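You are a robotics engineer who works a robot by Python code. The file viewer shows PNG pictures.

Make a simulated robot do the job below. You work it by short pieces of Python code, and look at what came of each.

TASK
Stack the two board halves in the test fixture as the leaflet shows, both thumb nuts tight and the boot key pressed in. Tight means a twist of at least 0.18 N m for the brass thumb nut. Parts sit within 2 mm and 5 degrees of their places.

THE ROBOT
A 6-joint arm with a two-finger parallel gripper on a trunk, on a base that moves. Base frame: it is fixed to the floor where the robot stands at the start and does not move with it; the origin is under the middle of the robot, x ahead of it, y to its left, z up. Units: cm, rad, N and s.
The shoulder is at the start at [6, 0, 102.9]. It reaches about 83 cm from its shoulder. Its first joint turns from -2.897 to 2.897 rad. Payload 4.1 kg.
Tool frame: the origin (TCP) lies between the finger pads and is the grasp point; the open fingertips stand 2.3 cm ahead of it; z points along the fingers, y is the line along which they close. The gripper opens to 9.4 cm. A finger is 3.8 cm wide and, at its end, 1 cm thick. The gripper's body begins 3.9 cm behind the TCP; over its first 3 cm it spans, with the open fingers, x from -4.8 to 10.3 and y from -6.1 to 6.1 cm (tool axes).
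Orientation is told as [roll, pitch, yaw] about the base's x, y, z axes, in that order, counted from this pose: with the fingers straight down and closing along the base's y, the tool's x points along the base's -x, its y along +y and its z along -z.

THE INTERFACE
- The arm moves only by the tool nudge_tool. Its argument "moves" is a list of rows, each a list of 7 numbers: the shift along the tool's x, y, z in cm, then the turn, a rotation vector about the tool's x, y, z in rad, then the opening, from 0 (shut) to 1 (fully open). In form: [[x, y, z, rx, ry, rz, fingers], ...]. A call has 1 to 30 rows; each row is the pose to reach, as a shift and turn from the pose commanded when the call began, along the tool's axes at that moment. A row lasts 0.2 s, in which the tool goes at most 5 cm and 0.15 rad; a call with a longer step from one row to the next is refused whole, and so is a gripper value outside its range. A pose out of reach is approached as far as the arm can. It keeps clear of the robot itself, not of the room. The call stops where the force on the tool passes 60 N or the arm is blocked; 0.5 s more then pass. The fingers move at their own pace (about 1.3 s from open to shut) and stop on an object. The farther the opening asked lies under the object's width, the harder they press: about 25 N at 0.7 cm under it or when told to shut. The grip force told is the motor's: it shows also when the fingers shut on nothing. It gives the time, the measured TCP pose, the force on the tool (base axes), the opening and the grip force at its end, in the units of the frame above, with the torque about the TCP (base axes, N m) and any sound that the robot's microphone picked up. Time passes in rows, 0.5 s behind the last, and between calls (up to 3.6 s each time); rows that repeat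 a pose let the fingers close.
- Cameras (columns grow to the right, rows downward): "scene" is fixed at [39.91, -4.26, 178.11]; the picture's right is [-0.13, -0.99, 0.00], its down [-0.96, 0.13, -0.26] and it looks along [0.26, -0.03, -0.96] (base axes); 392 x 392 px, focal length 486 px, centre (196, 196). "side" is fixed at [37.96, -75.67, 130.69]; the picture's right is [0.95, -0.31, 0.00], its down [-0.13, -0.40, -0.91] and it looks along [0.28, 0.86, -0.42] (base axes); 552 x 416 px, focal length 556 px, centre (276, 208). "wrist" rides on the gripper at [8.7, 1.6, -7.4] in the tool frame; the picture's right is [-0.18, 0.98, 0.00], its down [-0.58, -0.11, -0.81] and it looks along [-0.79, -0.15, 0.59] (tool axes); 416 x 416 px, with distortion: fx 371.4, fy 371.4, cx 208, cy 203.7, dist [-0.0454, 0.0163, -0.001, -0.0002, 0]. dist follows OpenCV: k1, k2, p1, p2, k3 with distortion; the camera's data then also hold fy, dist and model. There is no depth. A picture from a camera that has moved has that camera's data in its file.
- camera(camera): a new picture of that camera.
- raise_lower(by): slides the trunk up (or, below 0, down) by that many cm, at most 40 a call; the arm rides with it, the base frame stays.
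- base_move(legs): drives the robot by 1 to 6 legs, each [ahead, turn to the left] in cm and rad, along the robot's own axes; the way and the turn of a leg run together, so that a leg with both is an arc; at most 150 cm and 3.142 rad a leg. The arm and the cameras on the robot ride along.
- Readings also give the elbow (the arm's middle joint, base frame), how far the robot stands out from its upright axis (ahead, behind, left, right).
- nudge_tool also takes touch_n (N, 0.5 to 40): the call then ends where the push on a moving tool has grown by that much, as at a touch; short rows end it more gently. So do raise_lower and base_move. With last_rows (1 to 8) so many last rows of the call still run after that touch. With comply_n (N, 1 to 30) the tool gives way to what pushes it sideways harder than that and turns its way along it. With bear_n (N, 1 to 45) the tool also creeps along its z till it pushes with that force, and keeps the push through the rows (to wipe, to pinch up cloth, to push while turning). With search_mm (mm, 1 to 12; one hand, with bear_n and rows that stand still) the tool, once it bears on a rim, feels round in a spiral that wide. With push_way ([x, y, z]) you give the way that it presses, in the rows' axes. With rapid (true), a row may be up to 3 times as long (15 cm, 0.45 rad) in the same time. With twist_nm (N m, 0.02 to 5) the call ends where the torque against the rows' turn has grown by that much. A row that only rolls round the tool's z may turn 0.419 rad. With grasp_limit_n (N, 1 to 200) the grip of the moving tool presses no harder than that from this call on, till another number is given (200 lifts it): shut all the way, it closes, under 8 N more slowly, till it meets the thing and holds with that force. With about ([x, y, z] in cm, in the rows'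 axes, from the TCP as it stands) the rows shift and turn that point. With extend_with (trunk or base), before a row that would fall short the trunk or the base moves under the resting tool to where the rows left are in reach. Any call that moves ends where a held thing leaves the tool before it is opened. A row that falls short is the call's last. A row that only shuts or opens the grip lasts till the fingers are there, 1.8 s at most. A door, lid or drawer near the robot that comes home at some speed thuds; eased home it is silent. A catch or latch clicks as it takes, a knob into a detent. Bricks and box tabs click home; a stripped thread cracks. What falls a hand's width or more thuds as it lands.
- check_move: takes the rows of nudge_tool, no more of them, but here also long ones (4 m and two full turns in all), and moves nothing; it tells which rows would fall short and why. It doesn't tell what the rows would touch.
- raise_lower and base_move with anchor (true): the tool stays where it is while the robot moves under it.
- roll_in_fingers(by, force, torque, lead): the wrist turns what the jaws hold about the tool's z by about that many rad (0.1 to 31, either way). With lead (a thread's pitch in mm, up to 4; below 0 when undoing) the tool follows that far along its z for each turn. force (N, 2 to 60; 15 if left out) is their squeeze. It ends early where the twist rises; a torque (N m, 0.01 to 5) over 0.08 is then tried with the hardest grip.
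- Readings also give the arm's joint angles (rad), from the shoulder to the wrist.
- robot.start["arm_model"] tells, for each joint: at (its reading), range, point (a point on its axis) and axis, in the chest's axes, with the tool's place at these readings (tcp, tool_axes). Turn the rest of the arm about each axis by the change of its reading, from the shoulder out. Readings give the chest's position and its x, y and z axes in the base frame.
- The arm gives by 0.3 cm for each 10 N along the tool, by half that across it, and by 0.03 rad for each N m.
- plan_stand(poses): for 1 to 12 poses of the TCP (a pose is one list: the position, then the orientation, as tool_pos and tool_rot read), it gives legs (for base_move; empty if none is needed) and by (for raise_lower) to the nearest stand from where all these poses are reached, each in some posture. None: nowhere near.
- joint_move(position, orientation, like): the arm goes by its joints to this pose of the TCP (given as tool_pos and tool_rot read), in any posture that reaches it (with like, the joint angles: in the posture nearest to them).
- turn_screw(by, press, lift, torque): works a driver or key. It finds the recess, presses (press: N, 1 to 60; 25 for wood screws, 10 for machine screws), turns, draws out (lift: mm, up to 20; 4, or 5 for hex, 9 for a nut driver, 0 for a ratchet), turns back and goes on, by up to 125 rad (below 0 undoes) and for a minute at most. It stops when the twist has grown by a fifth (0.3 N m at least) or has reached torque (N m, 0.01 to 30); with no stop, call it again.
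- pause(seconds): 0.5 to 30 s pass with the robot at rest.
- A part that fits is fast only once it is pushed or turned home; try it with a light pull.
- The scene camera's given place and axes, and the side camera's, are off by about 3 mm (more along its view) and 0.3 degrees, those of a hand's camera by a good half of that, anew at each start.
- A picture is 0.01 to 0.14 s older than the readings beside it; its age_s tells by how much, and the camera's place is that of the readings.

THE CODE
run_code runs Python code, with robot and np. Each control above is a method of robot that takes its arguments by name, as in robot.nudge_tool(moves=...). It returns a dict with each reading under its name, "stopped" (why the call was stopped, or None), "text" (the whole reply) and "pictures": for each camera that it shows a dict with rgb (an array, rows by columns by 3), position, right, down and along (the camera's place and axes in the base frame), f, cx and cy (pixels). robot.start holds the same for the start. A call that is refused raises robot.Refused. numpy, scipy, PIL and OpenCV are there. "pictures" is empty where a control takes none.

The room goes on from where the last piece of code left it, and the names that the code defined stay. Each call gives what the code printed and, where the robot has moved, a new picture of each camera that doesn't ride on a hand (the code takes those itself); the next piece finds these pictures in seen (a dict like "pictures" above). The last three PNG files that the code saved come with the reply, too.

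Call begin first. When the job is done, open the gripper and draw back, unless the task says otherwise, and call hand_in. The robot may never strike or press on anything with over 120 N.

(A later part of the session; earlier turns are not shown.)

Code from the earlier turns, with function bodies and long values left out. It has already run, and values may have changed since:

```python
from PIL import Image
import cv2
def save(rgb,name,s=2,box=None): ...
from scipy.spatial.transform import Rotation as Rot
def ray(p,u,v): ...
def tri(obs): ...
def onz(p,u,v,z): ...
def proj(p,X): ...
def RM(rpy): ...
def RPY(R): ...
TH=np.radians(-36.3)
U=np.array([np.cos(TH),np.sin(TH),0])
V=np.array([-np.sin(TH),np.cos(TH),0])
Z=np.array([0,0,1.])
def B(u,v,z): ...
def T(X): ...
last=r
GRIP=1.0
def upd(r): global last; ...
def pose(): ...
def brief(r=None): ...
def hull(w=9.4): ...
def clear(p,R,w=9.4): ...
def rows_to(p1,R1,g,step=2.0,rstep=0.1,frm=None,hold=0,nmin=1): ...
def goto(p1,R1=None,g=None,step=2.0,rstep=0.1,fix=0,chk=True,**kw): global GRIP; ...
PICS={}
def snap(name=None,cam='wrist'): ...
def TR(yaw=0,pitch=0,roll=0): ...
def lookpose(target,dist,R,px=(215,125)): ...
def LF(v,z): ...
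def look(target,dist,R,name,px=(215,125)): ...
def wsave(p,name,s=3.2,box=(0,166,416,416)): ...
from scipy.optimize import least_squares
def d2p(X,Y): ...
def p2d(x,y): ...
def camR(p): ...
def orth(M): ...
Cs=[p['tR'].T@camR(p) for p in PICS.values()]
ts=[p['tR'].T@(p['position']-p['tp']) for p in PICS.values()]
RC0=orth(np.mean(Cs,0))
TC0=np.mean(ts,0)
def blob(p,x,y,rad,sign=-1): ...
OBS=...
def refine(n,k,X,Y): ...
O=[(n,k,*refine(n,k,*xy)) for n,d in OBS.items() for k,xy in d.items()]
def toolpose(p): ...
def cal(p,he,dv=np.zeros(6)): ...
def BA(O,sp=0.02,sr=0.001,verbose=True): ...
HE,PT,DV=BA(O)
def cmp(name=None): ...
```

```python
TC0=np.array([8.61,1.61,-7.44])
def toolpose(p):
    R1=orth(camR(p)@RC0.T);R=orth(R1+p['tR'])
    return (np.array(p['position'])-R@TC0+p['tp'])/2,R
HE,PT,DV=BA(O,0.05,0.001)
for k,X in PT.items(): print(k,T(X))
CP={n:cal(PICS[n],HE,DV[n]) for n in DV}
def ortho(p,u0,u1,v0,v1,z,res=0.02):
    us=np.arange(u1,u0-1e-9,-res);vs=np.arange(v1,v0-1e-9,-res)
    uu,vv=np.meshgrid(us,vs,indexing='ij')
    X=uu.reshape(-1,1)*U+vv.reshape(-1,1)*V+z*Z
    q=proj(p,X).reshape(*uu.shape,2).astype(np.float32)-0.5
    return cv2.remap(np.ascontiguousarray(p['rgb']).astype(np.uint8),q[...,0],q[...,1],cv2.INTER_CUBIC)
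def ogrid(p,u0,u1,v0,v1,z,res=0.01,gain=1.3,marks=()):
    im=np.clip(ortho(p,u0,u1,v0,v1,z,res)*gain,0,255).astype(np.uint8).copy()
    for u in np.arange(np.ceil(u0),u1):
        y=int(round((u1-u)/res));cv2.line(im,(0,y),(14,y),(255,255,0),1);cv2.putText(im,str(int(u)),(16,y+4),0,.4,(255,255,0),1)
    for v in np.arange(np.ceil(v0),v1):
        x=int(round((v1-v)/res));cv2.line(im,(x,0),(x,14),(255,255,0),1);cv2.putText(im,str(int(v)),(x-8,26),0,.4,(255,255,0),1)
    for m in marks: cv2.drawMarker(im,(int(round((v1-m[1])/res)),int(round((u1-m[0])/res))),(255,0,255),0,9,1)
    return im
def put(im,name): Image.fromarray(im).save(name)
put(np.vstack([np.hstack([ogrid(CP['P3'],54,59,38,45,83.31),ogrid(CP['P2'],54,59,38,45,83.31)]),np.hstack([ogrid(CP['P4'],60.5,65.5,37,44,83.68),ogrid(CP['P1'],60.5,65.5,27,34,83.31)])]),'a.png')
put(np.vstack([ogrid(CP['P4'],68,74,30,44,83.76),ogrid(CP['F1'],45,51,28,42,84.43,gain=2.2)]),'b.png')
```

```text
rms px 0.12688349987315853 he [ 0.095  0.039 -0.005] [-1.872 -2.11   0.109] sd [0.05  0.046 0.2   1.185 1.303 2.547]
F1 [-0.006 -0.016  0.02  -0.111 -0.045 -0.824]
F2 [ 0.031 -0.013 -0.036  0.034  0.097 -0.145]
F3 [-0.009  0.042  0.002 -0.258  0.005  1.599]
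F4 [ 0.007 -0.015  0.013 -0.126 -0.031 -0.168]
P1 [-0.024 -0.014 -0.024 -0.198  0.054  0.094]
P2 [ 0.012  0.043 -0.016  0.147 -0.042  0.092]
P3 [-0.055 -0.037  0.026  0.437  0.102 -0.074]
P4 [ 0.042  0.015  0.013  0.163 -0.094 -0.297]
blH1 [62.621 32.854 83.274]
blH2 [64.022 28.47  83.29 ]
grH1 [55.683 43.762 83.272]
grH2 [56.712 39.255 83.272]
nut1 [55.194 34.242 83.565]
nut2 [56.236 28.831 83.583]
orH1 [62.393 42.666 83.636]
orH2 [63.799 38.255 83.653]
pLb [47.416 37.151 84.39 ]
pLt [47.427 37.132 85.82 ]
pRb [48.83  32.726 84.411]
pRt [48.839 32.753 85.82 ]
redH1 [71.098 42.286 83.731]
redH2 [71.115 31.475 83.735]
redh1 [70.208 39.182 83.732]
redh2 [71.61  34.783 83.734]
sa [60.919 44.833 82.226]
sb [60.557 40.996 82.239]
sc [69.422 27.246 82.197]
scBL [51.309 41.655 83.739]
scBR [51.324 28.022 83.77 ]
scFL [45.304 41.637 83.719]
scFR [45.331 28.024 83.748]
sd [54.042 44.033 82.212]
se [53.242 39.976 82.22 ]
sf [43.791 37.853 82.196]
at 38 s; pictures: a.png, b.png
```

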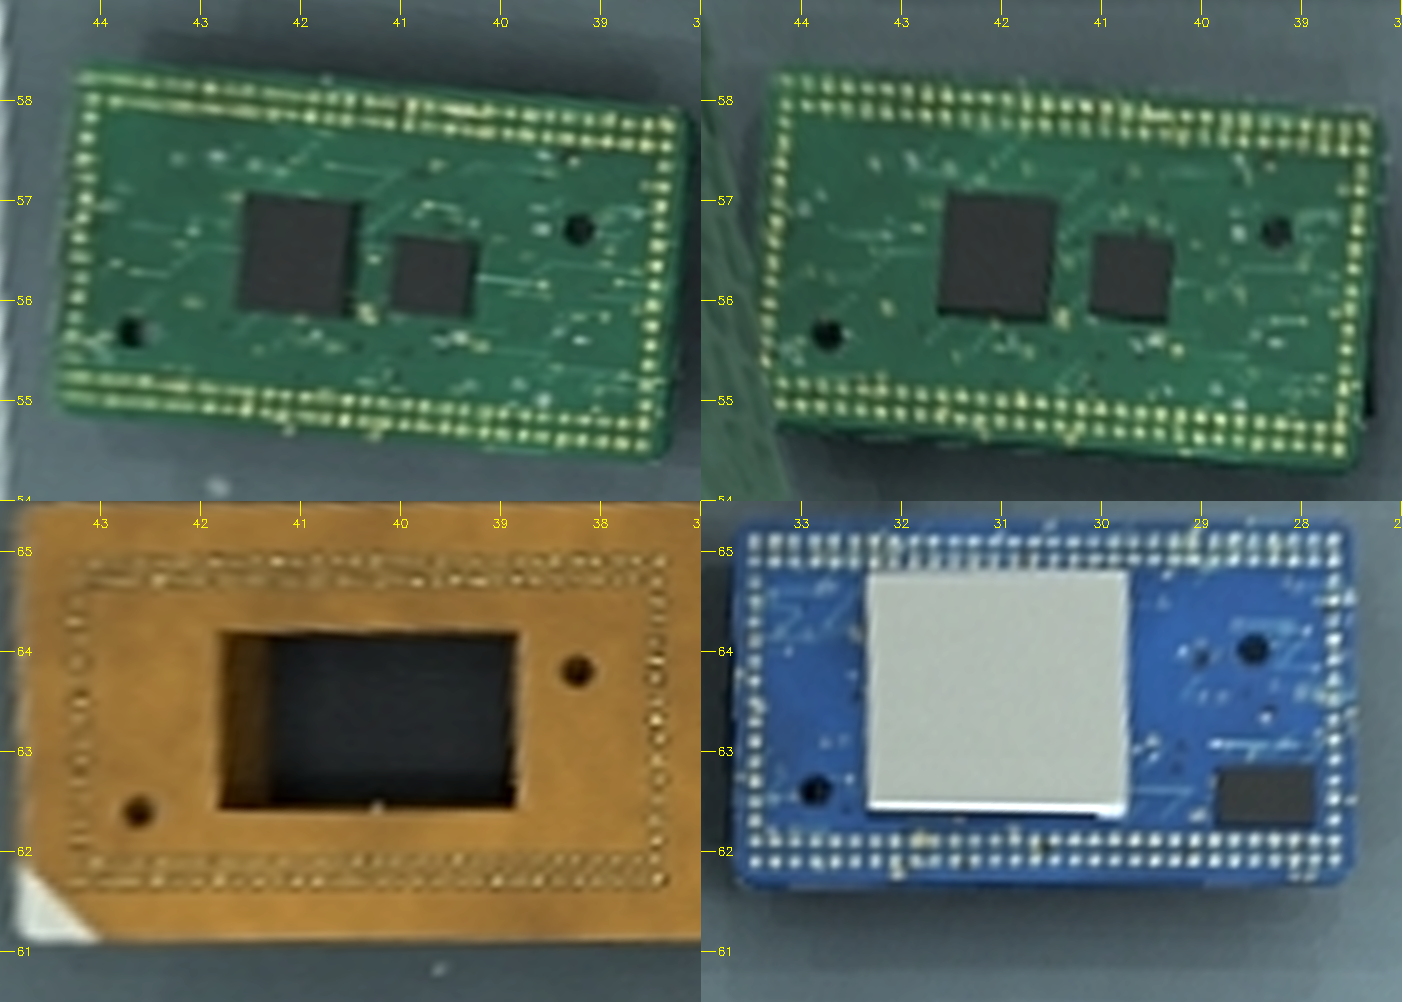

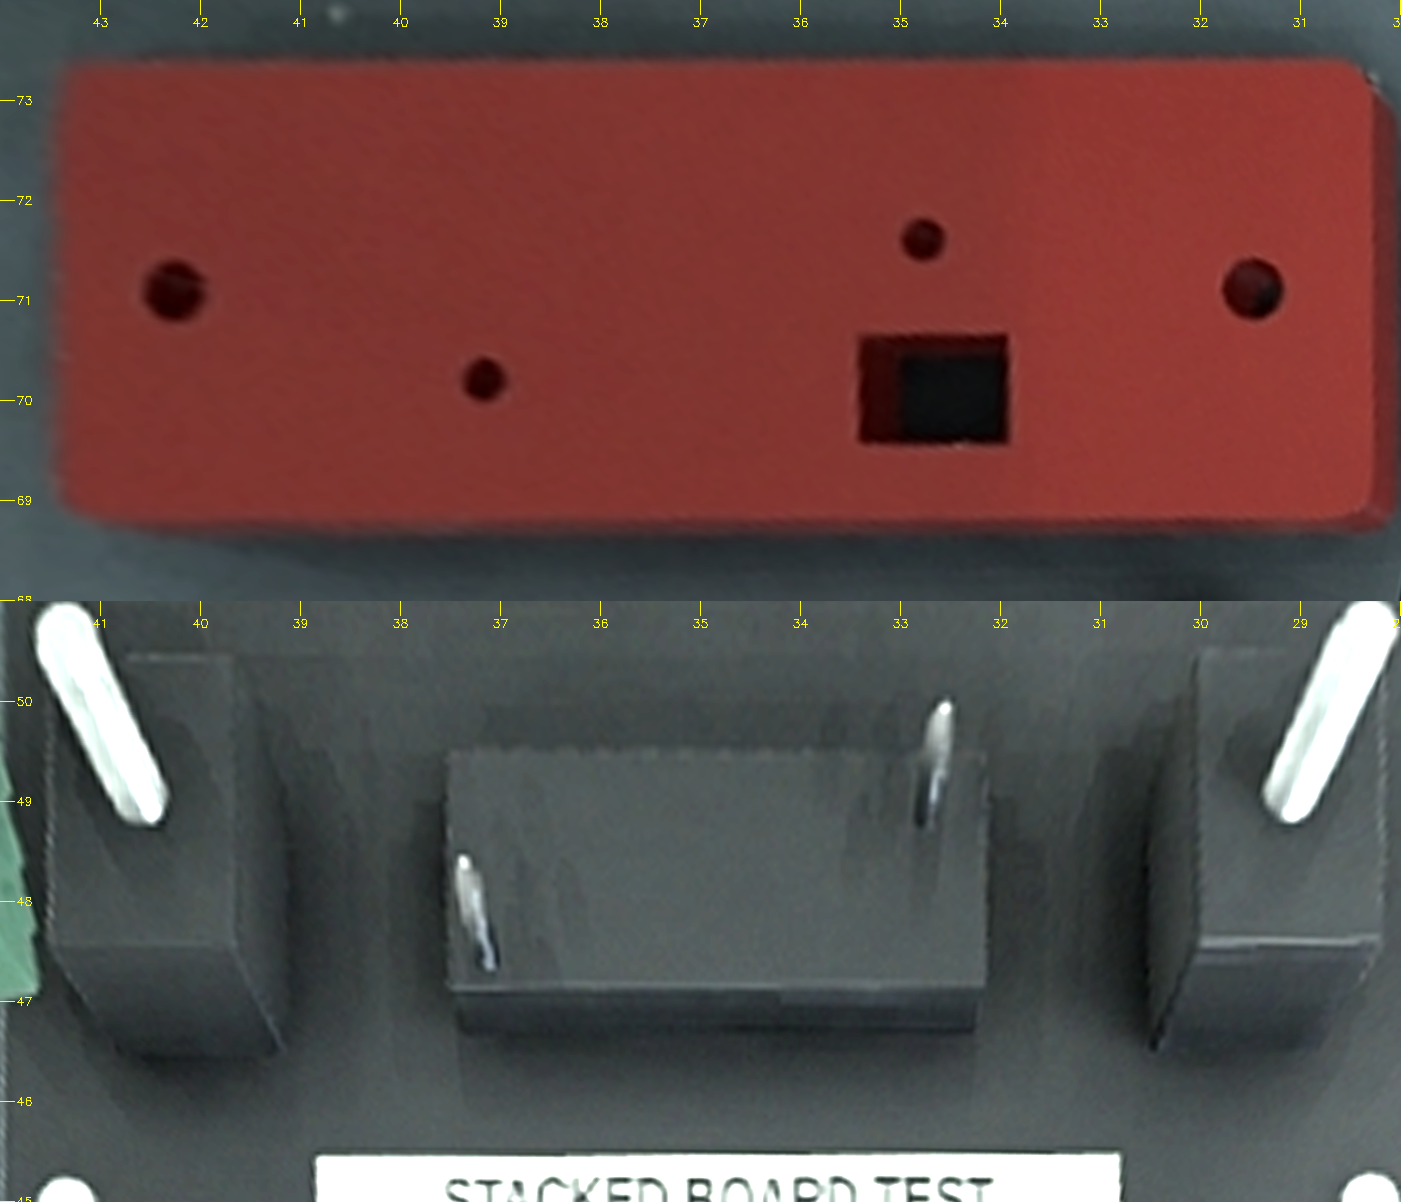

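```python
def BA2(O,sp=0.045,sr=0.001):
    names=sorted({o[1] for o in O});views=sorted({o[0] for o in O})
    X0=np.array([PT[k] if k in PT else tri([(CP[n],x,y) for n,kk,x,y in O if kk==k])[0] for k in names])
    idx={n:([names.index(o[1]) for o in O if o[0]==n],np.array([o[2:] for o in O if o[0]==n])) for n in views}
    I=names.index
    lev=[['scFL','scFR','scBL','scBR'],['sa','sb','sc','sd','se','sf'],['grH1','grH2','blH1','blH2'],['orH1','orH2'],['redH1','redH2','redh1','redh2'],['nut1','nut2']]
    dis=[('scFL','scFR',13.6),('scBL','scBR',13.6),('scFL','scBL',6),('scFR','scBR',6),('redH1','redH2',10.8),('scFL','scBR',np.hypot(6,13.6)),('scFR','scBL',np.hypot(6,13.6))]
    def f(a):
        he=a[:6];dv=a[6:6+6*len(views)].reshape(-1,6);X=a[6+6*len(views):].reshape(-1,3);res=[]
        for i,n in enumerate(views): res.append(((proj(cal(PICS[n],he,dv[i]),X[idx[n][0]])-idx[n][1])/0.2).ravel())
        res+= [he[:3]/0.2,he[3:]/0.004,(dv[:,:3]/sp).ravel(),(dv[:,3:]/sr).ravel()]
        for L in lev: z=X[[I(k) for k in L],2];res.append((z-z.mean())/0.003)
        res.append([(np.linalg.norm(X[I(a_)]-X[I(b)])-d)/0.005 for a_,b,d in dis])
        return np.concatenate(res)
    s=least_squares(f,np.r_[HE,np.zeros(6*len(views)),X0.ravel()],loss='soft_l1',f_scale=2,x_scale='jac');a=s.x
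    print('rms px',np.sqrt(np.mean(f(a)[:2*len(O)]**2))*.2,'he',a[:3],a[3:6]*1000)
    return a[:6],dict(zip(names,a[6+6*len(views):].reshape(-1,3))),dict(zip(views,a[6:6+6*len(views)].reshape(-1,6)))
HE,PT,DV=BA2(O);CP={n:cal(PICS[n],HE,DV[n]) for n in DV}
for k,X in PT.items(): print(k,T(X))
FC=np.mean([PT[k] for k in('scFL','scFR','scBL','scBR')],0);d=T(PT['scFL']+PT['scBL']-PT['scFR']-PT['scBR']);FY=np.arctan2(-d[0],d[1]);print('fixture',T(FC),np.degrees(FY))
extra={'labFL':{'F1':(346,784),'F2':(322,529),'F3':(445,375),'F4':(556,295)},'labBL':{'F1':(359,720),'F2':(365,495),'F3':(495,369),'F4':(588,312)},'labFR':{'F1':(957,775),'F4':(253,569)},
'pedFR':{'F1':(830,603),'F2':(730,651),'F3':(615,667),'F4':(401,547)},'pedBR':{'F2':(820,545),'F3':(773,639),'F4':(509,610)},
'studL':{'F1':(272,424),'F2':(401,244),'F3':(605,172),'F4':(715,197),'P2':(324,764)},'studR':{'F1':(1027,414),'F2':(963,596),'F3':(747,744),'F4':(295,603),'P2':(1269,748)},
'blkL':{'F1':(337,583),'F2':(388,386),'F3':(541,284),'F4':(636,263)},'blkR':{'F1':(969,574),'F2':(833,709),'F4':(211,670)},
'keyA':{'P1':(818,386),'P4':(723,657)},'keyB':{'P1':(813,367),'P4':(759,648)},'keybot':{'P1':(832,464),'P4':(712,755)}}
for k,d in extra.items():
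    X,e=tri([(CP[n],*d2p(*xy)) for n,xy in d.items()]);PT[k]=X;print(k,T(X),T(X-FC),e)
```

```text
rms px 0.12804828567310653 he [ 0.088  0.031 -0.006] [-2.55  -2.397  0.07 ]
blH1 [62.605 32.858 83.296]
blH2 [64.013 28.479 83.296]
grH1 [55.674 43.756 83.296]
grH2 [56.701 39.254 83.296]
nut1 [55.185 34.248 83.586]
nut2 [56.238 28.84  83.586]
orH1 [62.375 42.657 83.665]
orH2 [63.787 38.257 83.665]
pLb [47.415 37.151 84.418]
pLt [47.426 37.131 85.847]
pRb [48.828 32.732 84.435]
pRt [48.837 32.757 85.842]
redH1 [71.077 42.282 83.747]
redH2 [71.093 31.482 83.747]
redh1 [70.188 39.182 83.747]
redh2 [71.588 34.786 83.747]
sa [60.903 44.823 82.254]
sb [60.546 40.996 82.254]
sc [69.354 27.279 82.253]
scBL [51.302 41.643 83.768]
scBR [51.331 28.041 83.767]
scFL [45.302 41.629 83.766]
scFR [45.331 28.03  83.767]
sd [54.029 44.016 82.253]
se [53.232 39.97  82.253]
sf [43.792 37.837 82.253]
fixture [48.317 34.836 83.767] 0.12008038506310814
labFL [44.972 39.058 83.651] [-3.344  4.222 -0.116] [0.011, 0.003, 0.014, 0.016]
labBL [45.89  39.045 83.647] [-2.427  4.209 -0.121] [0.002, 0.01, 0.011, 0.004]
labFR [44.977 30.639 83.685] [-3.339 -4.196 -0.083] [0.0, 0.0]
pedFR [47.196 32.182 84.405] [-1.12  -2.654  0.638] [0.009, 0.01, 0.048, 0.056]
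pedBR [49.515 32.209 84.432] [ 1.199 -2.627  0.665] [0.032, 0.022, 0.031]
studL [48.314 40.195 87.145] [-0.002  5.359  3.378] [0.042, 0.034, 0.016, 0.001, 0.01]
studR [48.344 29.455 87.151] [ 0.028 -5.38   3.384] [0.042, 0.04, 0.019, 0.014, 0.014]
blkL [46.951 39.316 85.373] [-1.366  4.48   1.606] [0.037, 0.044, 0.032, 0.046]
blkR [46.974 29.745 85.136] [-1.343 -5.091  1.369] [0.518, 0.61, 1.098]
keyA [66.751 32.1   84.511] [18.435 -2.736  0.743] [0.0, 0.0]
keyB [67.328 32.148 84.479] [19.012 -2.687  0.711] [0.016, 0.016]
keybot [66.521 31.671 82.324] [18.205 -3.165 -1.443] [0.029, 0.029]
at 38 s; pictures: none, as the robot has not moved
```

```python
RES=0.02
def freemask():
    m=np.ones((416,416),np.uint8)
    for poly in ([(-50,50),(175,45),(250,330),(210,630),(70,640),(-50,500)],[(1040,-20),(1400,-20),(1400,300),(1255,455),(1150,475),(995,235)],[(-50,90),(780,15),(1400,-40),(1400,-600),(-50,-600)]):
        cv2.fillPoly(m,[np.array([d2p(*q) for q in poly]).round().astype(np.int32)],0)
    return m
FM=freemask()
def gray(im): return im.astype(np.float32).mean(2)
def patch(p,X,h,res=RES):
    t=T(X);n=int(round(h/res));return ortho(p,t[0]-n*res,t[0]+n*res,t[1]-n*res,t[1]+n*res,t[2],res)
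def vis(p,X,h,mask=FM):
    q=proj(p,[X+a*h*U+b*h*V for a in(-1,0,1) for b in(-1,0,1)])
    if q.min()<1 or q.max()>414: return False
    return mask is None or bool(mask[q[:,1].astype(int),q[:,0].astype(int)].all())
LM={}
def addlm(name,X,h,views,grp):
    ps=[patch(CP[n],X,h).astype(np.float32) for n in views if vis(CP[n],X,h)]
    if not ps: print('none',name);return
    g=[(gray(a)-gray(a).mean())/gray(a).std() for a in ps]
    LM[name]=dict(X=np.array(X),h=h,t=np.mean(g,0).astype(np.float32),grp=grp,n=len(ps))
allv=list(CP)
for k in('scFL','scFR','scBL','scBR'): addlm(k,PT[k],0.42,[n for n in allv if k in OBS[n]],'fix')
for k in('sa','sb','sc','sd','se','sf'): addlm(k,PT[k],0.24,[n for n in allv if k in OBS[n]],'mat')
fc=T(FC)
for i,dv in enumerate((3.9,2.6,1.3,0,-1.3,-2.6,-3.9)):
    addlm(f'lab{i}',B(fc[0]-2.9,fc[1]+dv,83.655),0.6,['F1','F2','F3'],'fix')
for k in('orH1','orH2'): addlm(k,PT[k],0.3,['P1','P3','P4'],'or')
addlm('orC',B(61.45,43.35,83.665),0.3,['P1','P3','P4'],'or')
for k in('redH1','redH2','redh1','redh2'): addlm(k,PT[k],0.45,['P1','P4'],'red')
def bpt(h1,h2,du,dv):
    d=h1-h2;a=np.arctan2(-(d@U),d@V)-np.arctan2(1.4,4.4);Rz=Rot.from_rotvec([0,0,a]).as_matrix()
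    c=h1-Rz@(-0.9*U+2.3*V);c2=h2-Rz@(0.5*U-2.1*V);return (c+c2)/2+Rz@(du*U+dv*V),a
for i,(du,dv) in enumerate([(-1.1,2.4),(1.1,2.4),(-1.2,0),(1.2,0),(-1.1,-2.3),(1.0,-2.3)]):
    addlm(f'gr{i}',bpt(PT['grH1'],PT['grH2'],du,dv)[0],0.55,['P2','P3','F4'],'gr')
for i,(du,dv) in enumerate([(-1.1,2.4),(1.1,2.4),(1.0,-2.3),(0,-2.0)]):
    addlm(f'bl{i}',bpt(PT['blH1'],PT['blH2'],du,dv)[0],0.5,['P1','P3','P4'],'bl')
for k in('nut1','nut2'): addlm(k,PT[k],0.4,[n for n in allv if k in OBS[n]],k)
def match(p,X,t,s=0.3):
    h=(t.shape[0]-1)/2*RES;g=gray(patch(p,X,h+s))
    c=cv2.matchTemplate(g,t,cv2.TM_CCOEFF_NORMED);i,j=np.unravel_index(c.argmax(),c.shape)
    if min(i,j)<1 or i>c.shape[0]-2 or j>c.shape[1]-2: return None,0
    di=(c[i-1,j]-c[i+1,j])/(2*(c[i-1,j]-2*c[i,j]+c[i+1,j]));dj=(c[i,j-1]-c[i,j+1])/(2*(c[i,j-1]-2*c[i,j]+c[i,j+1]))
    m=(c.shape[0]-1)/2
    return X-(i+di-m)*RES*U-(j+dj-m)*RES*V,c[i,j]
OFF=set()
def locate(p,thr=0.78,verbose=True,extra=()):
    q=cal(p,HE);dv=np.zeros(6)
    for it in range(2):
        ob=[]
        for k,l in LM.items():
            if l['grp'] in OFF or k in OFF or not vis(q,l['X'],l['h']*.8,None): continue
            if proj(q,l['X'])[0,1]>250: continue
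            Y,c=match(q,l['X'],l['t'],0.3 if it==0 else 0.1)
            if c>thr: ob.append((k,l['X'],proj(q,Y)[0],c))
        ob+=list(extra)
        if not ob: print('no marks');break
        X=np.array([o[1] for o in ob]);px=np.array([o[2] for o in ob])
        f=lambda a:np.r_[((proj(cal(p,HE,a),X)-px)/0.25).ravel(),a[:3]/0.045,a[3:]/0.001]
        s=least_squares(f,dv,loss='cauchy',f_scale=2,x_scale=[.05]*3+[.001]*3);dv=s.x;q=cal(p,HE,dv)
    t,R=toolpose(p);q['t']=t+dv[:3];q['R']=Rot.from_rotvec(dv[3:]).as_matrix()@R
    if verbose and ob:
        e=np.linalg.norm(proj(q,X)-px,axis=1);sd=np.sqrt(np.diag(np.linalg.inv(s.jac.T@s.jac)))
        print('loc',T(q['t']),'rpy(deg)',np.degrees(RPY(q['R'])-[0,0,TH]),'sd',sd[:3],'d',dv[:3],' '.join(f'{o[0]}:{x:.1f}' for o,x in zip(ob,e)))
    return q
for n in CP: q=locate(PICS[n]);print(n,q['position']-CP[n]['position'])
q=locate(snap())
```

```text
loc [45.872 34.555 92.749] rpy(deg) [ 0.031 -0.361  9.954] sd [0.007 0.008 0.013] d [ 0.001 -0.025  0.017] scFL:0.0 scFR:0.2 sa:0.2 sb:0.4 sc:0.1 lab0:0.0 lab1:0.0 lab2:0.0 lab3:0.0 lab4:0.1 lab5:0.2 lab6:0.1 orH1:0.1 orH2:0.1 orC:0.3 gr2:0.2 gr4:0.1 gr5:0.3 bl3:0.1 nut1:0.3 nut2:0.1
F1 [ 0.002 -0.007 -0.011]
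loc [46.125 32.398 93.029] rpy(deg) [ 0.187 -0.007 50.175] sd [0.009 0.011 0.015] d [ 0.043 -0.01  -0.03 ] scFL:0.1 scBL:0.0 scBR:0.2 sa:0.3 sb:0.1 sd:0.2 se:0.1 sf:0.1 lab0:0.0 lab1:0.0 lab2:0.0 lab3:0.1 lab4:0.1 orH1:0.1 orH2:0.2 gr0:0.1 gr2:0.2 gr4:0.2 gr5:0.1 nut1:0.1
F2 [0.002 0.004 0.01 ]
loc [47.897 31.741 92.887] rpy(deg) [ 0.182  0.292 89.84 ] sd [0.011 0.014 0.019] d [-0.029  0.03   0.02 ] scFL:0.0 scBL:0.0 sd:0.1 se:0.1 sf:0.1 lab0:0.1 lab1:0.1 lab2:0.0 lab3:0.1 lab4:0.1 lab5:0.0 gr0:0.2 gr1:0.4 gr2:0.1 gr4:0.1 nut1:0.2
F3 [-0.034 -0.009 -0.004]
loc [52.844 31.965 94.167] rpy(deg) [ -0.036  -0.037 134.965] sd [0.015 0.012 0.012] d [ 0.001 -0.008  0.003] scFL:0.2 scFR:0.2 scBL:0.1 sb:0.2 sd:0.1 se:0.1 lab0:0.2 lab1:0.1 lab2:0.1 lab3:0.1 lab4:0.1 lab5:0.1 lab6:0.3 gr2:0.1 gr3:0.1 gr4:0.1 gr5:0.1 nut1:0.4
F4 [-0.015  0.011 -0.017]
loc [58.846 35.292 95.502] rpy(deg) [-0.142  0.348  9.97 ] sd [0.014 0.014 0.015] d [-0.029 -0.016 -0.04 ] sa:0.2 sb:0.1 sc:0.1 orH1:0.1 orH2:0.1 orC:0.1 redH1:0.0 redH2:0.0 redh1:0.1 redh2:0.1 bl0:0.0 bl1:0.1 bl2:0.0 bl3:0.1
P1 [ 0.009 -0.004 -0.003]
loc [50.571 36.283 93.08 ] rpy(deg) [-0.155  0.088  9.979] sd [0.011 0.01  0.013] d [ 0.012  0.03  -0.038] scBL:0.1 scBR:0.1 sa:0.2 sb:0.1 sc:0.1 sd:0.0 se:0.2 orH1:0.1 orH2:0.2 orC:0.3 redH2:0.1 redh1:0.1 gr0:0.4 gr1:0.0 gr2:0.1 gr3:0.1 gr4:0.0 gr5:0.1 bl0:0.2 bl2:0.3 bl3:0.2 nut1:0.0 nut2:0.2
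P2 [-0.004 -0.013 -0.007]
loc [57.005 33.555 92.258] rpy(deg) [-0.08  -0.259 90.072] sd [0.012 0.011 0.014] d [-0.062 -0.032  0.037] scBL:0.0 sa:0.1 sb:0.0 sd:0.1 se:0.0 orH1:0.0 orH2:0.1 orC:0.3 gr0:0.0 gr1:0.1 gr2:0.1 gr3:0.1 gr4:0.1 gr5:0.1 bl0:0.2 bl1:0.1 nut1:0.0
P3 [0.002 0.011 0.007]
loc [65.709 31.051 94.156] rpy(deg) [-0.116  0.035 90.177] sd [0.014 0.013 0.018] d [0.033 0.022 0.013] sb:0.0 orH1:0.1 orH2:0.1 orC:0.1 redH1:0.0 redH2:0.0 redh1:0.1 redh2:0.1 bl0:0.1 bl1:0.1
P4 [-0.001 -0.002  0.005]
loc [67.661 31.079 94.079] rpy(deg) [-0.143  0.028 90.189] sd [0.014 0.013 0.019] d [-0.095 -0.021  0.008] orH1:0.1 orH2:0.1 orC:0.0 redH1:0.1 redH2:0.1 redh1:0.0 redh2:0.1 bl0:0.2 bl1:0.2
at 38 s; pictures: none, as the robot has not moved
```

```python
EST=None
def rel(d=(0,0,0),rv=(0,0,0),g=None,step=1.5,rstep=0.1,hold=0,R=None,**kw):
    """relative move; d, rv in table axes (u,v,z)"""
    global GRIP
    if g is not None: GRIP=g
    R=pose()[1] if R is None else R
    dt=R.T@B(*d);rt=R.T@B(*rv)
    n=max(1,int(np.ceil(max(np.linalg.norm(dt)/step,np.linalg.norm(rt)/rstep)-1e-9)))
    rows=[[*map(float,dt*i/n),*map(float,rt*i/n),float(GRIP)] for i in range(1,n+1)]
    rows+=[rows[-1]]*hold
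    assert len(rows)<=30,len(rows)
    r=upd(robot.nudge_tool(moves=rows,**kw))
    if r['stopped']: print('STOP',r['stopped'])
    return r
def grip(w,hold=1,**kw):
    return rel(g=max(0,w/9.4),hold=hold,**kw)
def loc(name=None,settle=True,**kw):
    global EST
    if settle: upd(robot.pause(seconds=0.5))
    EST=locate(snap(name),**kw);return EST
def fine(p1,R1,n=2,tol=0.025,name=None):
    q=loc(name)
    for i in range(n):
        d=T(p1-q['t']);rv=T(Rot.from_matrix(R1@q['R'].T).as_rotvec())
        if np.linalg.norm(d)<tol and np.linalg.norm(rv)<0.003: break
        rel(d,rv,R=q['R'],hold=1);q=loc(name)
    return q
goto(B(59.3,35.5,90),TR(90));grip(0,grasp_limit_n=10);brief()
q=fine(B(59.3,35.5,86.5),TR(90),n=3)
wsave(q,'a.png')
```

```text
t 44.9 uvz [59.24  35.451 90.06 ] rpy [-0.001 -0.005  1.567] F [-0.9, 0.0, 0.8] M [0.0, 0.01, 0.0] w 0.0 gf 16.9 stop None
loc [59.192 35.472 90.055] rpy(deg) [-0.124 -0.216 89.774] sd [0.008 0.009 0.01 ] d [-0.042 -0.025 -0.04 ] scBL:0.2 sd:0.2 se:0.3 orH2:0.0 redH1:0.1 redh1:0.1 gr0:0.3 gr1:0.2 gr2:0.1 gr3:0.1 gr4:0.1 gr5:0.1 bl1:0.0 nut1:0.3
loc [59.269 35.537 86.588] rpy(deg) [ 0.358  0.134 90.242] sd [0.006 0.006 0.008] d [-0.035 -0.002 -0.038] scBL:0.2 sd:0.1 se:0.2 orH2:0.3 redH1:0.2 gr0:0.0 gr2:0.1 gr3:0.2 gr4:0.1 gr5:0.1 bl0:0.1 bl1:0.0 nut1:0.2
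loc [59.287 35.461 86.485] rpy(deg) [-0.306  0.314 89.737] sd [0.006 0.006 0.008] d [-0.115  0.038 -0.053] scBL:0.2 sd:0.2 se:0.3 orH2:0.2 redH1:0.1 gr0:0.3 gr1:0.4 gr2:0.1 gr3:0.1 gr4:0.1 gr5:0.1 bl0:0.1 bl1:0.0 nut1:0.3
loc [59.243 35.535 86.474] rpy(deg) [-0.104 -0.14  90.24 ] sd [0.006 0.006 0.008] d [-0.055  0.025  0.039] scBL:0.1 sd:0.1 se:0.3 orH2:0.3 redH1:0.1 gr0:0.2 gr2:0.2 gr3:0.2 gr4:0.1 gr5:0.1 bl0:0.2 bl1:0.1 nut1:0.3
at 49 s; pictures: scene, side, a.png
```

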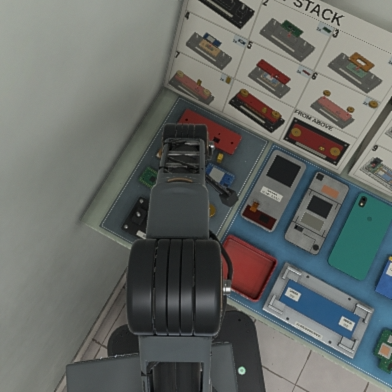

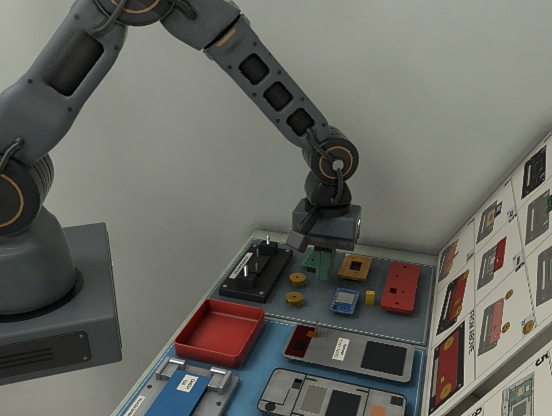

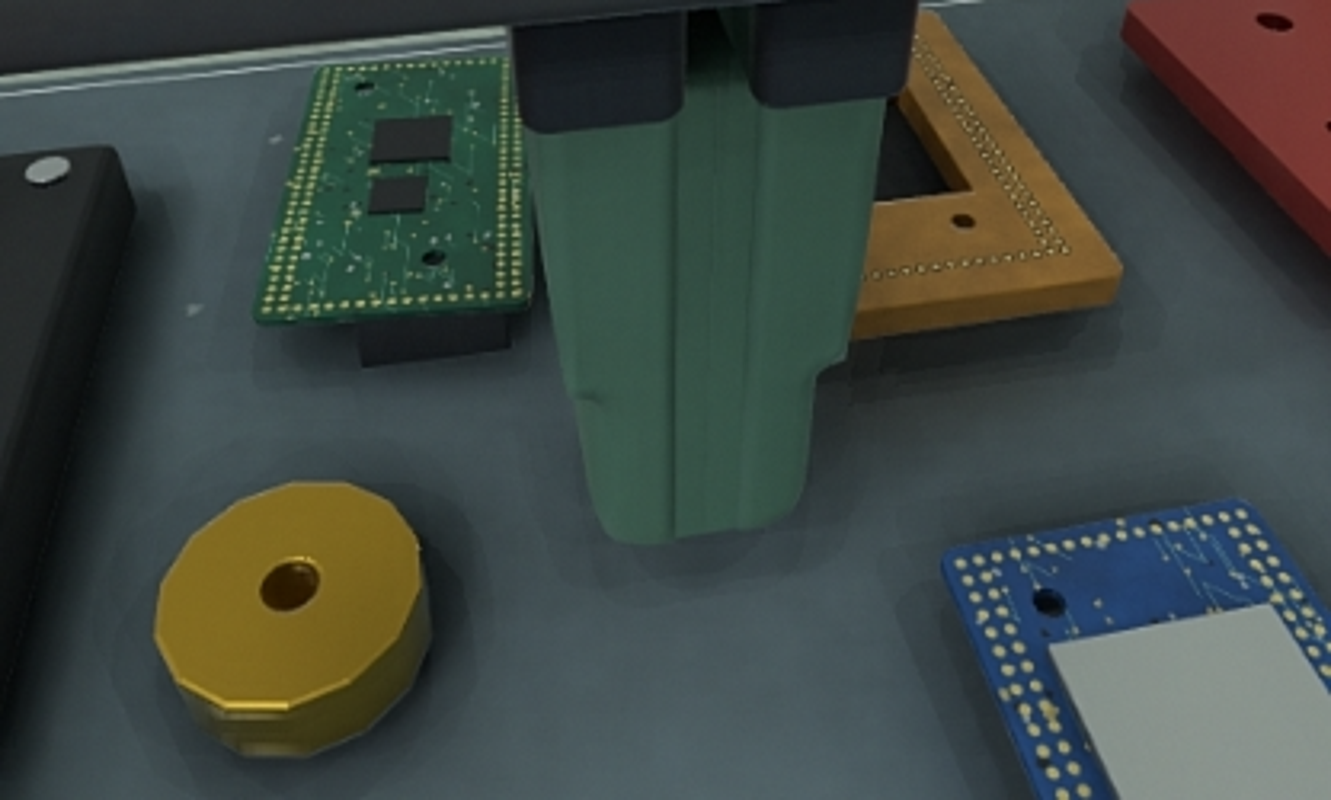

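```python
rel((0,0,-1.4),R=EST['R'],step=0.5);loc();brief()
for i in range(8):
    rel((0,0,-0.12),R=EST['R'],hold=2);f=last['wrist_force'];loc();print(f,last['wrist_force'])
    if last['wrist_force'][2]>3.5: break
print(last['text'])
wsave(EST,'a.png')
```

```text
loc [59.334 35.593 85.059] rpy(deg) [-0.073 -0.125 90.236] sd [0.006 0.005 0.007] d [-0.108  0.051  0.006] sd:0.2 se:0.4 orH2:0.3 gr2:0.1 gr3:0.1 gr4:0.1 gr5:0.1 bl0:0.1 bl1:0.0 nut1:0.3
t 50.5 uvz [59.485 35.606 85.03 ] rpy [-0.002 -0.003  1.575] F [1.1, -0.5, 0.3] M [0.01, -0.01, -0.01] w 0.0 gf 15.9 stop None
loc [59.338 35.594 85.063] rpy(deg) [-0.075 -0.127 90.238] sd [0.006 0.005 0.007] d [-0.105  0.05   0.005] sd:0.2 se:0.4 orH2:0.3 gr2:0.1 gr3:0.1 gr4:0.1 gr5:0.1 bl0:0.1 bl1:0.0 nut1:0.3
[0.5, 0.2, -0.8] [0.6, -0.8, 0.0]
loc [59.327 35.599 84.891] rpy(deg) [-0.083 -0.133 90.23 ] sd [0.007 0.008 0.01 ] d [-0.056 -0.05  -0.028] sd:0.2 se:0.3 orH2:0.3 gr2:0.1 gr3:0.1 gr4:0.1 gr5:0.1 bl0:0.2 nut1:0.3
[1.1, -0.2, 0.0] [-0.8, -0.2, 0.8]
loc [59.325 35.598 84.786] rpy(deg) [-0.069 -0.131 90.221] sd [0.007 0.007 0.009] d [-0.033 -0.003  0.05 ] sd:0.1 se:0.3 orH2:0.3 gr2:0.1 gr3:0.1 gr4:0.1 gr5:0.1 bl0:0.1 nut1:0.2
[-0.4, 0.4, -0.1] [-0.3, -0.2, 0.1]
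loc [59.322 35.601 84.682] rpy(deg) [-0.065 -0.117 90.227] sd [0.007 0.007 0.009] d [-0.027 -0.024 -0.064] se:0.4 orH2:0.3 gr2:0.1 gr3:0.1 gr4:0.1 gr5:0.0 bl0:0.1 nut1:0.2
[-0.8, 0.4, 0.4] [0.1, -0.4, -0.4]
loc [59.322 35.606 84.625] rpy(deg) [-0.072 -0.016 90.229] sd [0.006 0.007 0.009] d [-0.031 -0.024 -0.063] se:0.4 orH2:0.3 gr2:0.1 gr3:0.1 gr4:0.0 gr5:0.1 bl0:0.1 nut1:0.2
[-0.5, -0.1, 3.7] [-0.6, 0.7, 3.4]
loc [59.322 35.607 84.624] rpy(deg) [-0.075 -0.007 90.228] sd [0.006 0.007 0.009] d [-0.031 -0.023 -0.064] se:0.4 orH2:0.3 gr2:0.1 gr3:0.1 gr4:0.0 gr5:0.1 bl0:0.1 nut1:0.2
[-1.1, 0.8, 5.1] [-0.6, 0.0, 5.2]
time: 57.7
tool_pos: [68.95, -6.47, 84.69]
tool_rot: [-0.002, -0.001, 0.941]
wrist_force: [-0.6, 0.0, 5.2]
mean force: [-1.22, 0.17, 5.02]
ft_torque: [-0.04, 0.07, -0.05]
grip_width: 0.0
gripper_force: 16.1
joint angles: [0.141, 0.607, 0.0, 1.868, 0.0, 0.667, -1.086]
elbow: [45.52, -2.95, 126.34]
trunk travel left (down, up): [-45.9, 13.1]
robot x, y, heading: [18.49, 0.19, 0.0]
stands out: [55.5, 25.8, 27.5, 26.8]
chest position: [18.89, -0.07, 102.81]
chest axes: [[1.0, -0.0021, 0.0003], [0.0021, 1.0, -0.0001], [-0.0003, 0.0001, 1.0]]
at 58 s; pictures: scene, side, a.png
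```

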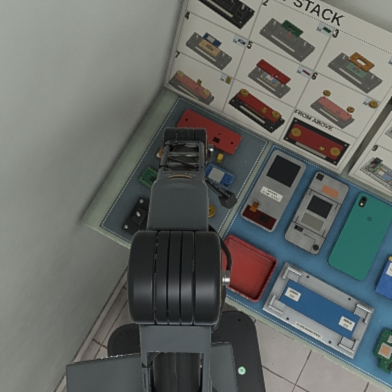

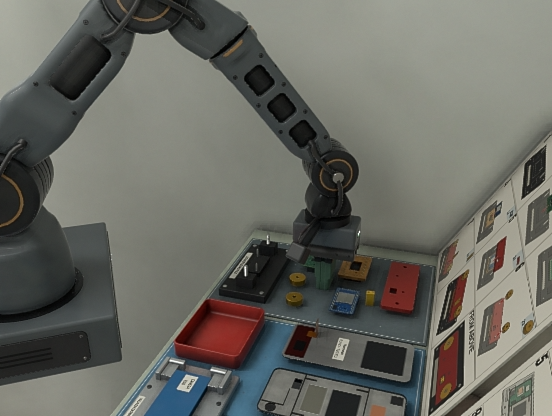

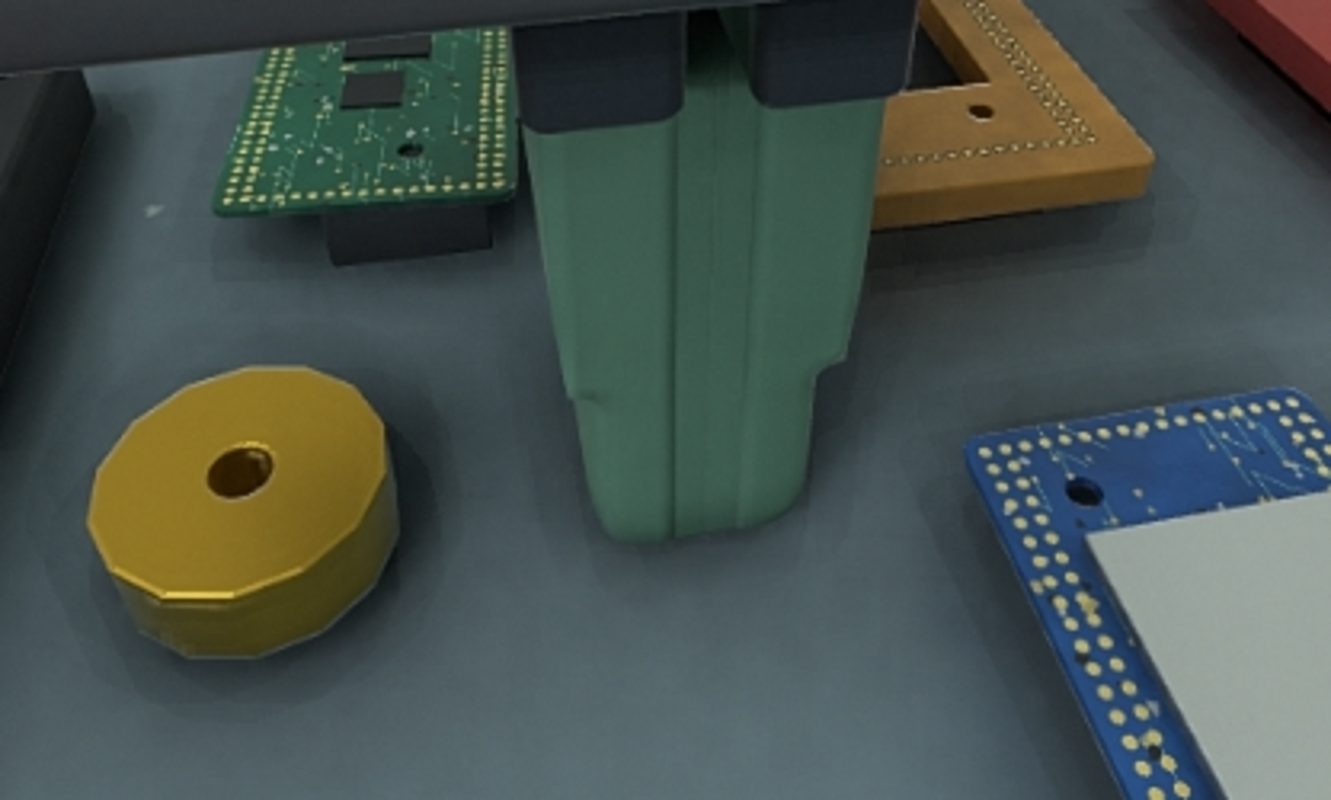

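```python
TIP=2.37
def toolcam(p=None):
    Rc=Rot.from_rotvec(HE[3:]).as_matrix()@RC0
    q=dict(p or PICS['F1']);q.update(position=TC0+HE[:3],right=Rc[:,0],down=Rc[:,1],along=Rc[:,2]);return q
TCAM=toolcam()
for xy in [(709,534),(675,538),(742,529),(1160,456),(195,612),(1012,232),(234,335)]: print(xy,onz(TCAM,*d2p(*xy),TIP))
rel((0,0,4),R=EST['R'],step=1)
grip(5.2,grasp_limit_n=15);brief()
GC,GA=bpt(PT['grH1'],PT['grH2'],0,0);print(T(GC),np.degrees(GA))
goto(GC+Z*5.0,TR(90+np.degrees(GA)))
q=fine(GC+Z*4.2,TR(90+np.degrees(GA)),n=1)
wsave(q,'a.png')
```

```text
(709, 534) [ 1.816 -0.042  2.37 ]
(675, 538) [1.799 0.292 2.37 ]
(742, 529) [ 1.82 -0.37  2.37]
(1160, 456) [ 1.781 -4.845  2.37 ]
(195, 612) [1.791 4.793 2.37 ]
(1012, 232) [-1.891 -4.811  2.37 ]
(234, 335) [-1.84   4.799  2.37 ]
t 60.3 uvz [59.344 35.527 88.31 ] rpy [-0.002 -0.003  1.575] F [-0.4, -0.7, 0.1] M [0.0, 0.04, 0.01] w 5.2 gf 0.1 stop None
[56.378 41.389 83.296] -4.7929454825607865
loc [56.451 41.475 88.39 ] rpy(deg) [ 0.319  0.074 85.341] sd [0.009 0.009 0.014] d [-0.036  0.003 -0.025] scBL:0.1 sa:0.2 sb:0.1 sd:0.2 se:0.5 gr0:0.3 gr1:0.2 gr2:0.1 gr3:0.1 gr5:0.1
loc [56.336 41.411 87.485] rpy(deg) [-0.139 -0.232 84.835] sd [0.008 0.008 0.014] d [ 0.044 -0.032 -0.084] scBL:0.2 sb:0.1 sd:0.2 se:0.1 gr1:0.2 gr2:0.0 gr3:0.0 gr4:0.1 gr5:0.1
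at 63 s; pictures: scene, side, a.png
```

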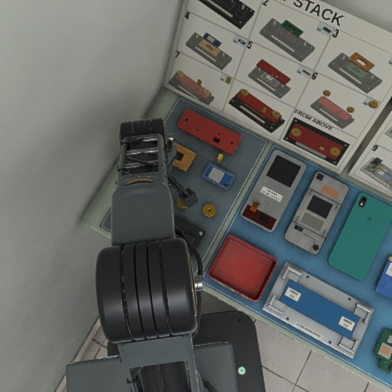

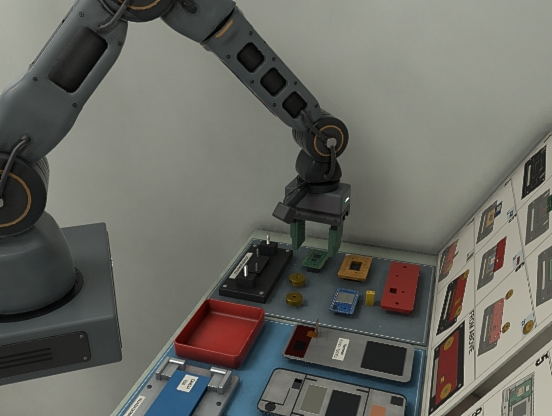

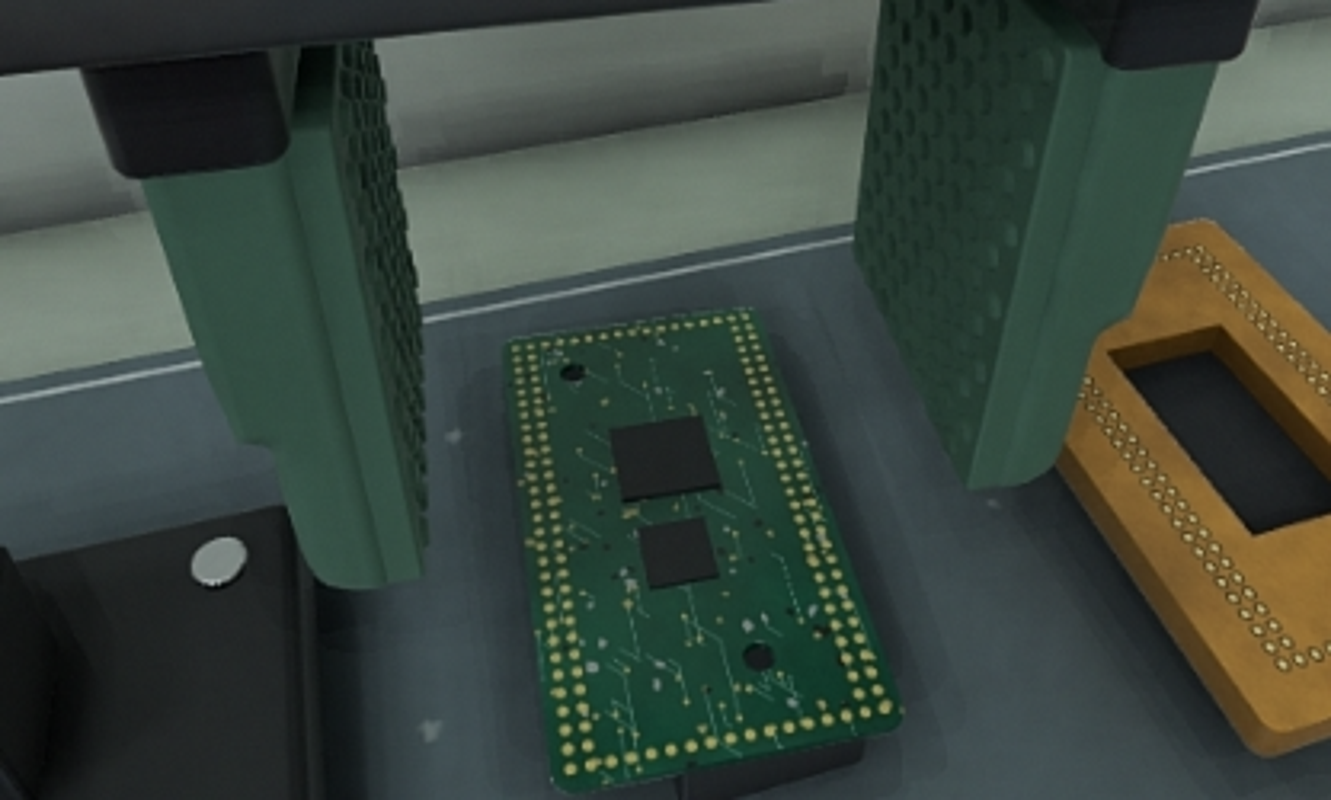

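```python
rel((0,0,85.22-T(EST['t'])[2]),R=EST['R'],step=0.4,touch_n=5);q=loc('gr_pre');brief()
wsave(q,'a.png')
grip(0,grasp_limit_n=12,hold=3);brief();OFF.add('gr')
q=loc('gr_held');brief()
wsave(q,'b.png')
```

```text
loc [56.307 41.334 85.204] rpy(deg) [-0.079 -0.238 84.825] sd [0.008 0.008 0.013] d [-0.038 -0.032 -0.034] scBL:0.1 gr0:0.3 gr1:0.3 gr2:0.1 gr3:0.1 gr4:0.1 gr5:0.1
t 65.3 uvz [56.386 41.345 85.23 ] rpy [-0.003 -0.004  1.481] F [1.4, -0.3, 0.8] M [0.02, -0.02, 0.01] w 5.2 gf 0.0 stop None
t 67.4 uvz [56.374 41.361 85.21 ] rpy [-0.003 -0.004  1.481] F [-1.1, -0.3, 0.2] M [0.0, -0.01, 0.03] w 3.56 gf 11.9 stop None
loc [56.302 41.351 85.192] rpy(deg) [-0.082 -0.223 84.826] sd [0.008 0.01  0.012] d [-0.032 -0.04  -0.031] scBL:0.1 se:0.2 orH1:0.0
t 67.9 uvz [56.374 41.361 85.21 ] rpy [-0.003 -0.004  1.481] F [0.7, 0.4, -0.4] M [0.01, -0.03, 0.01] w 3.56 gf 11.5 stop None
at 68 s; pictures: scene, side, a.png, b.png
```

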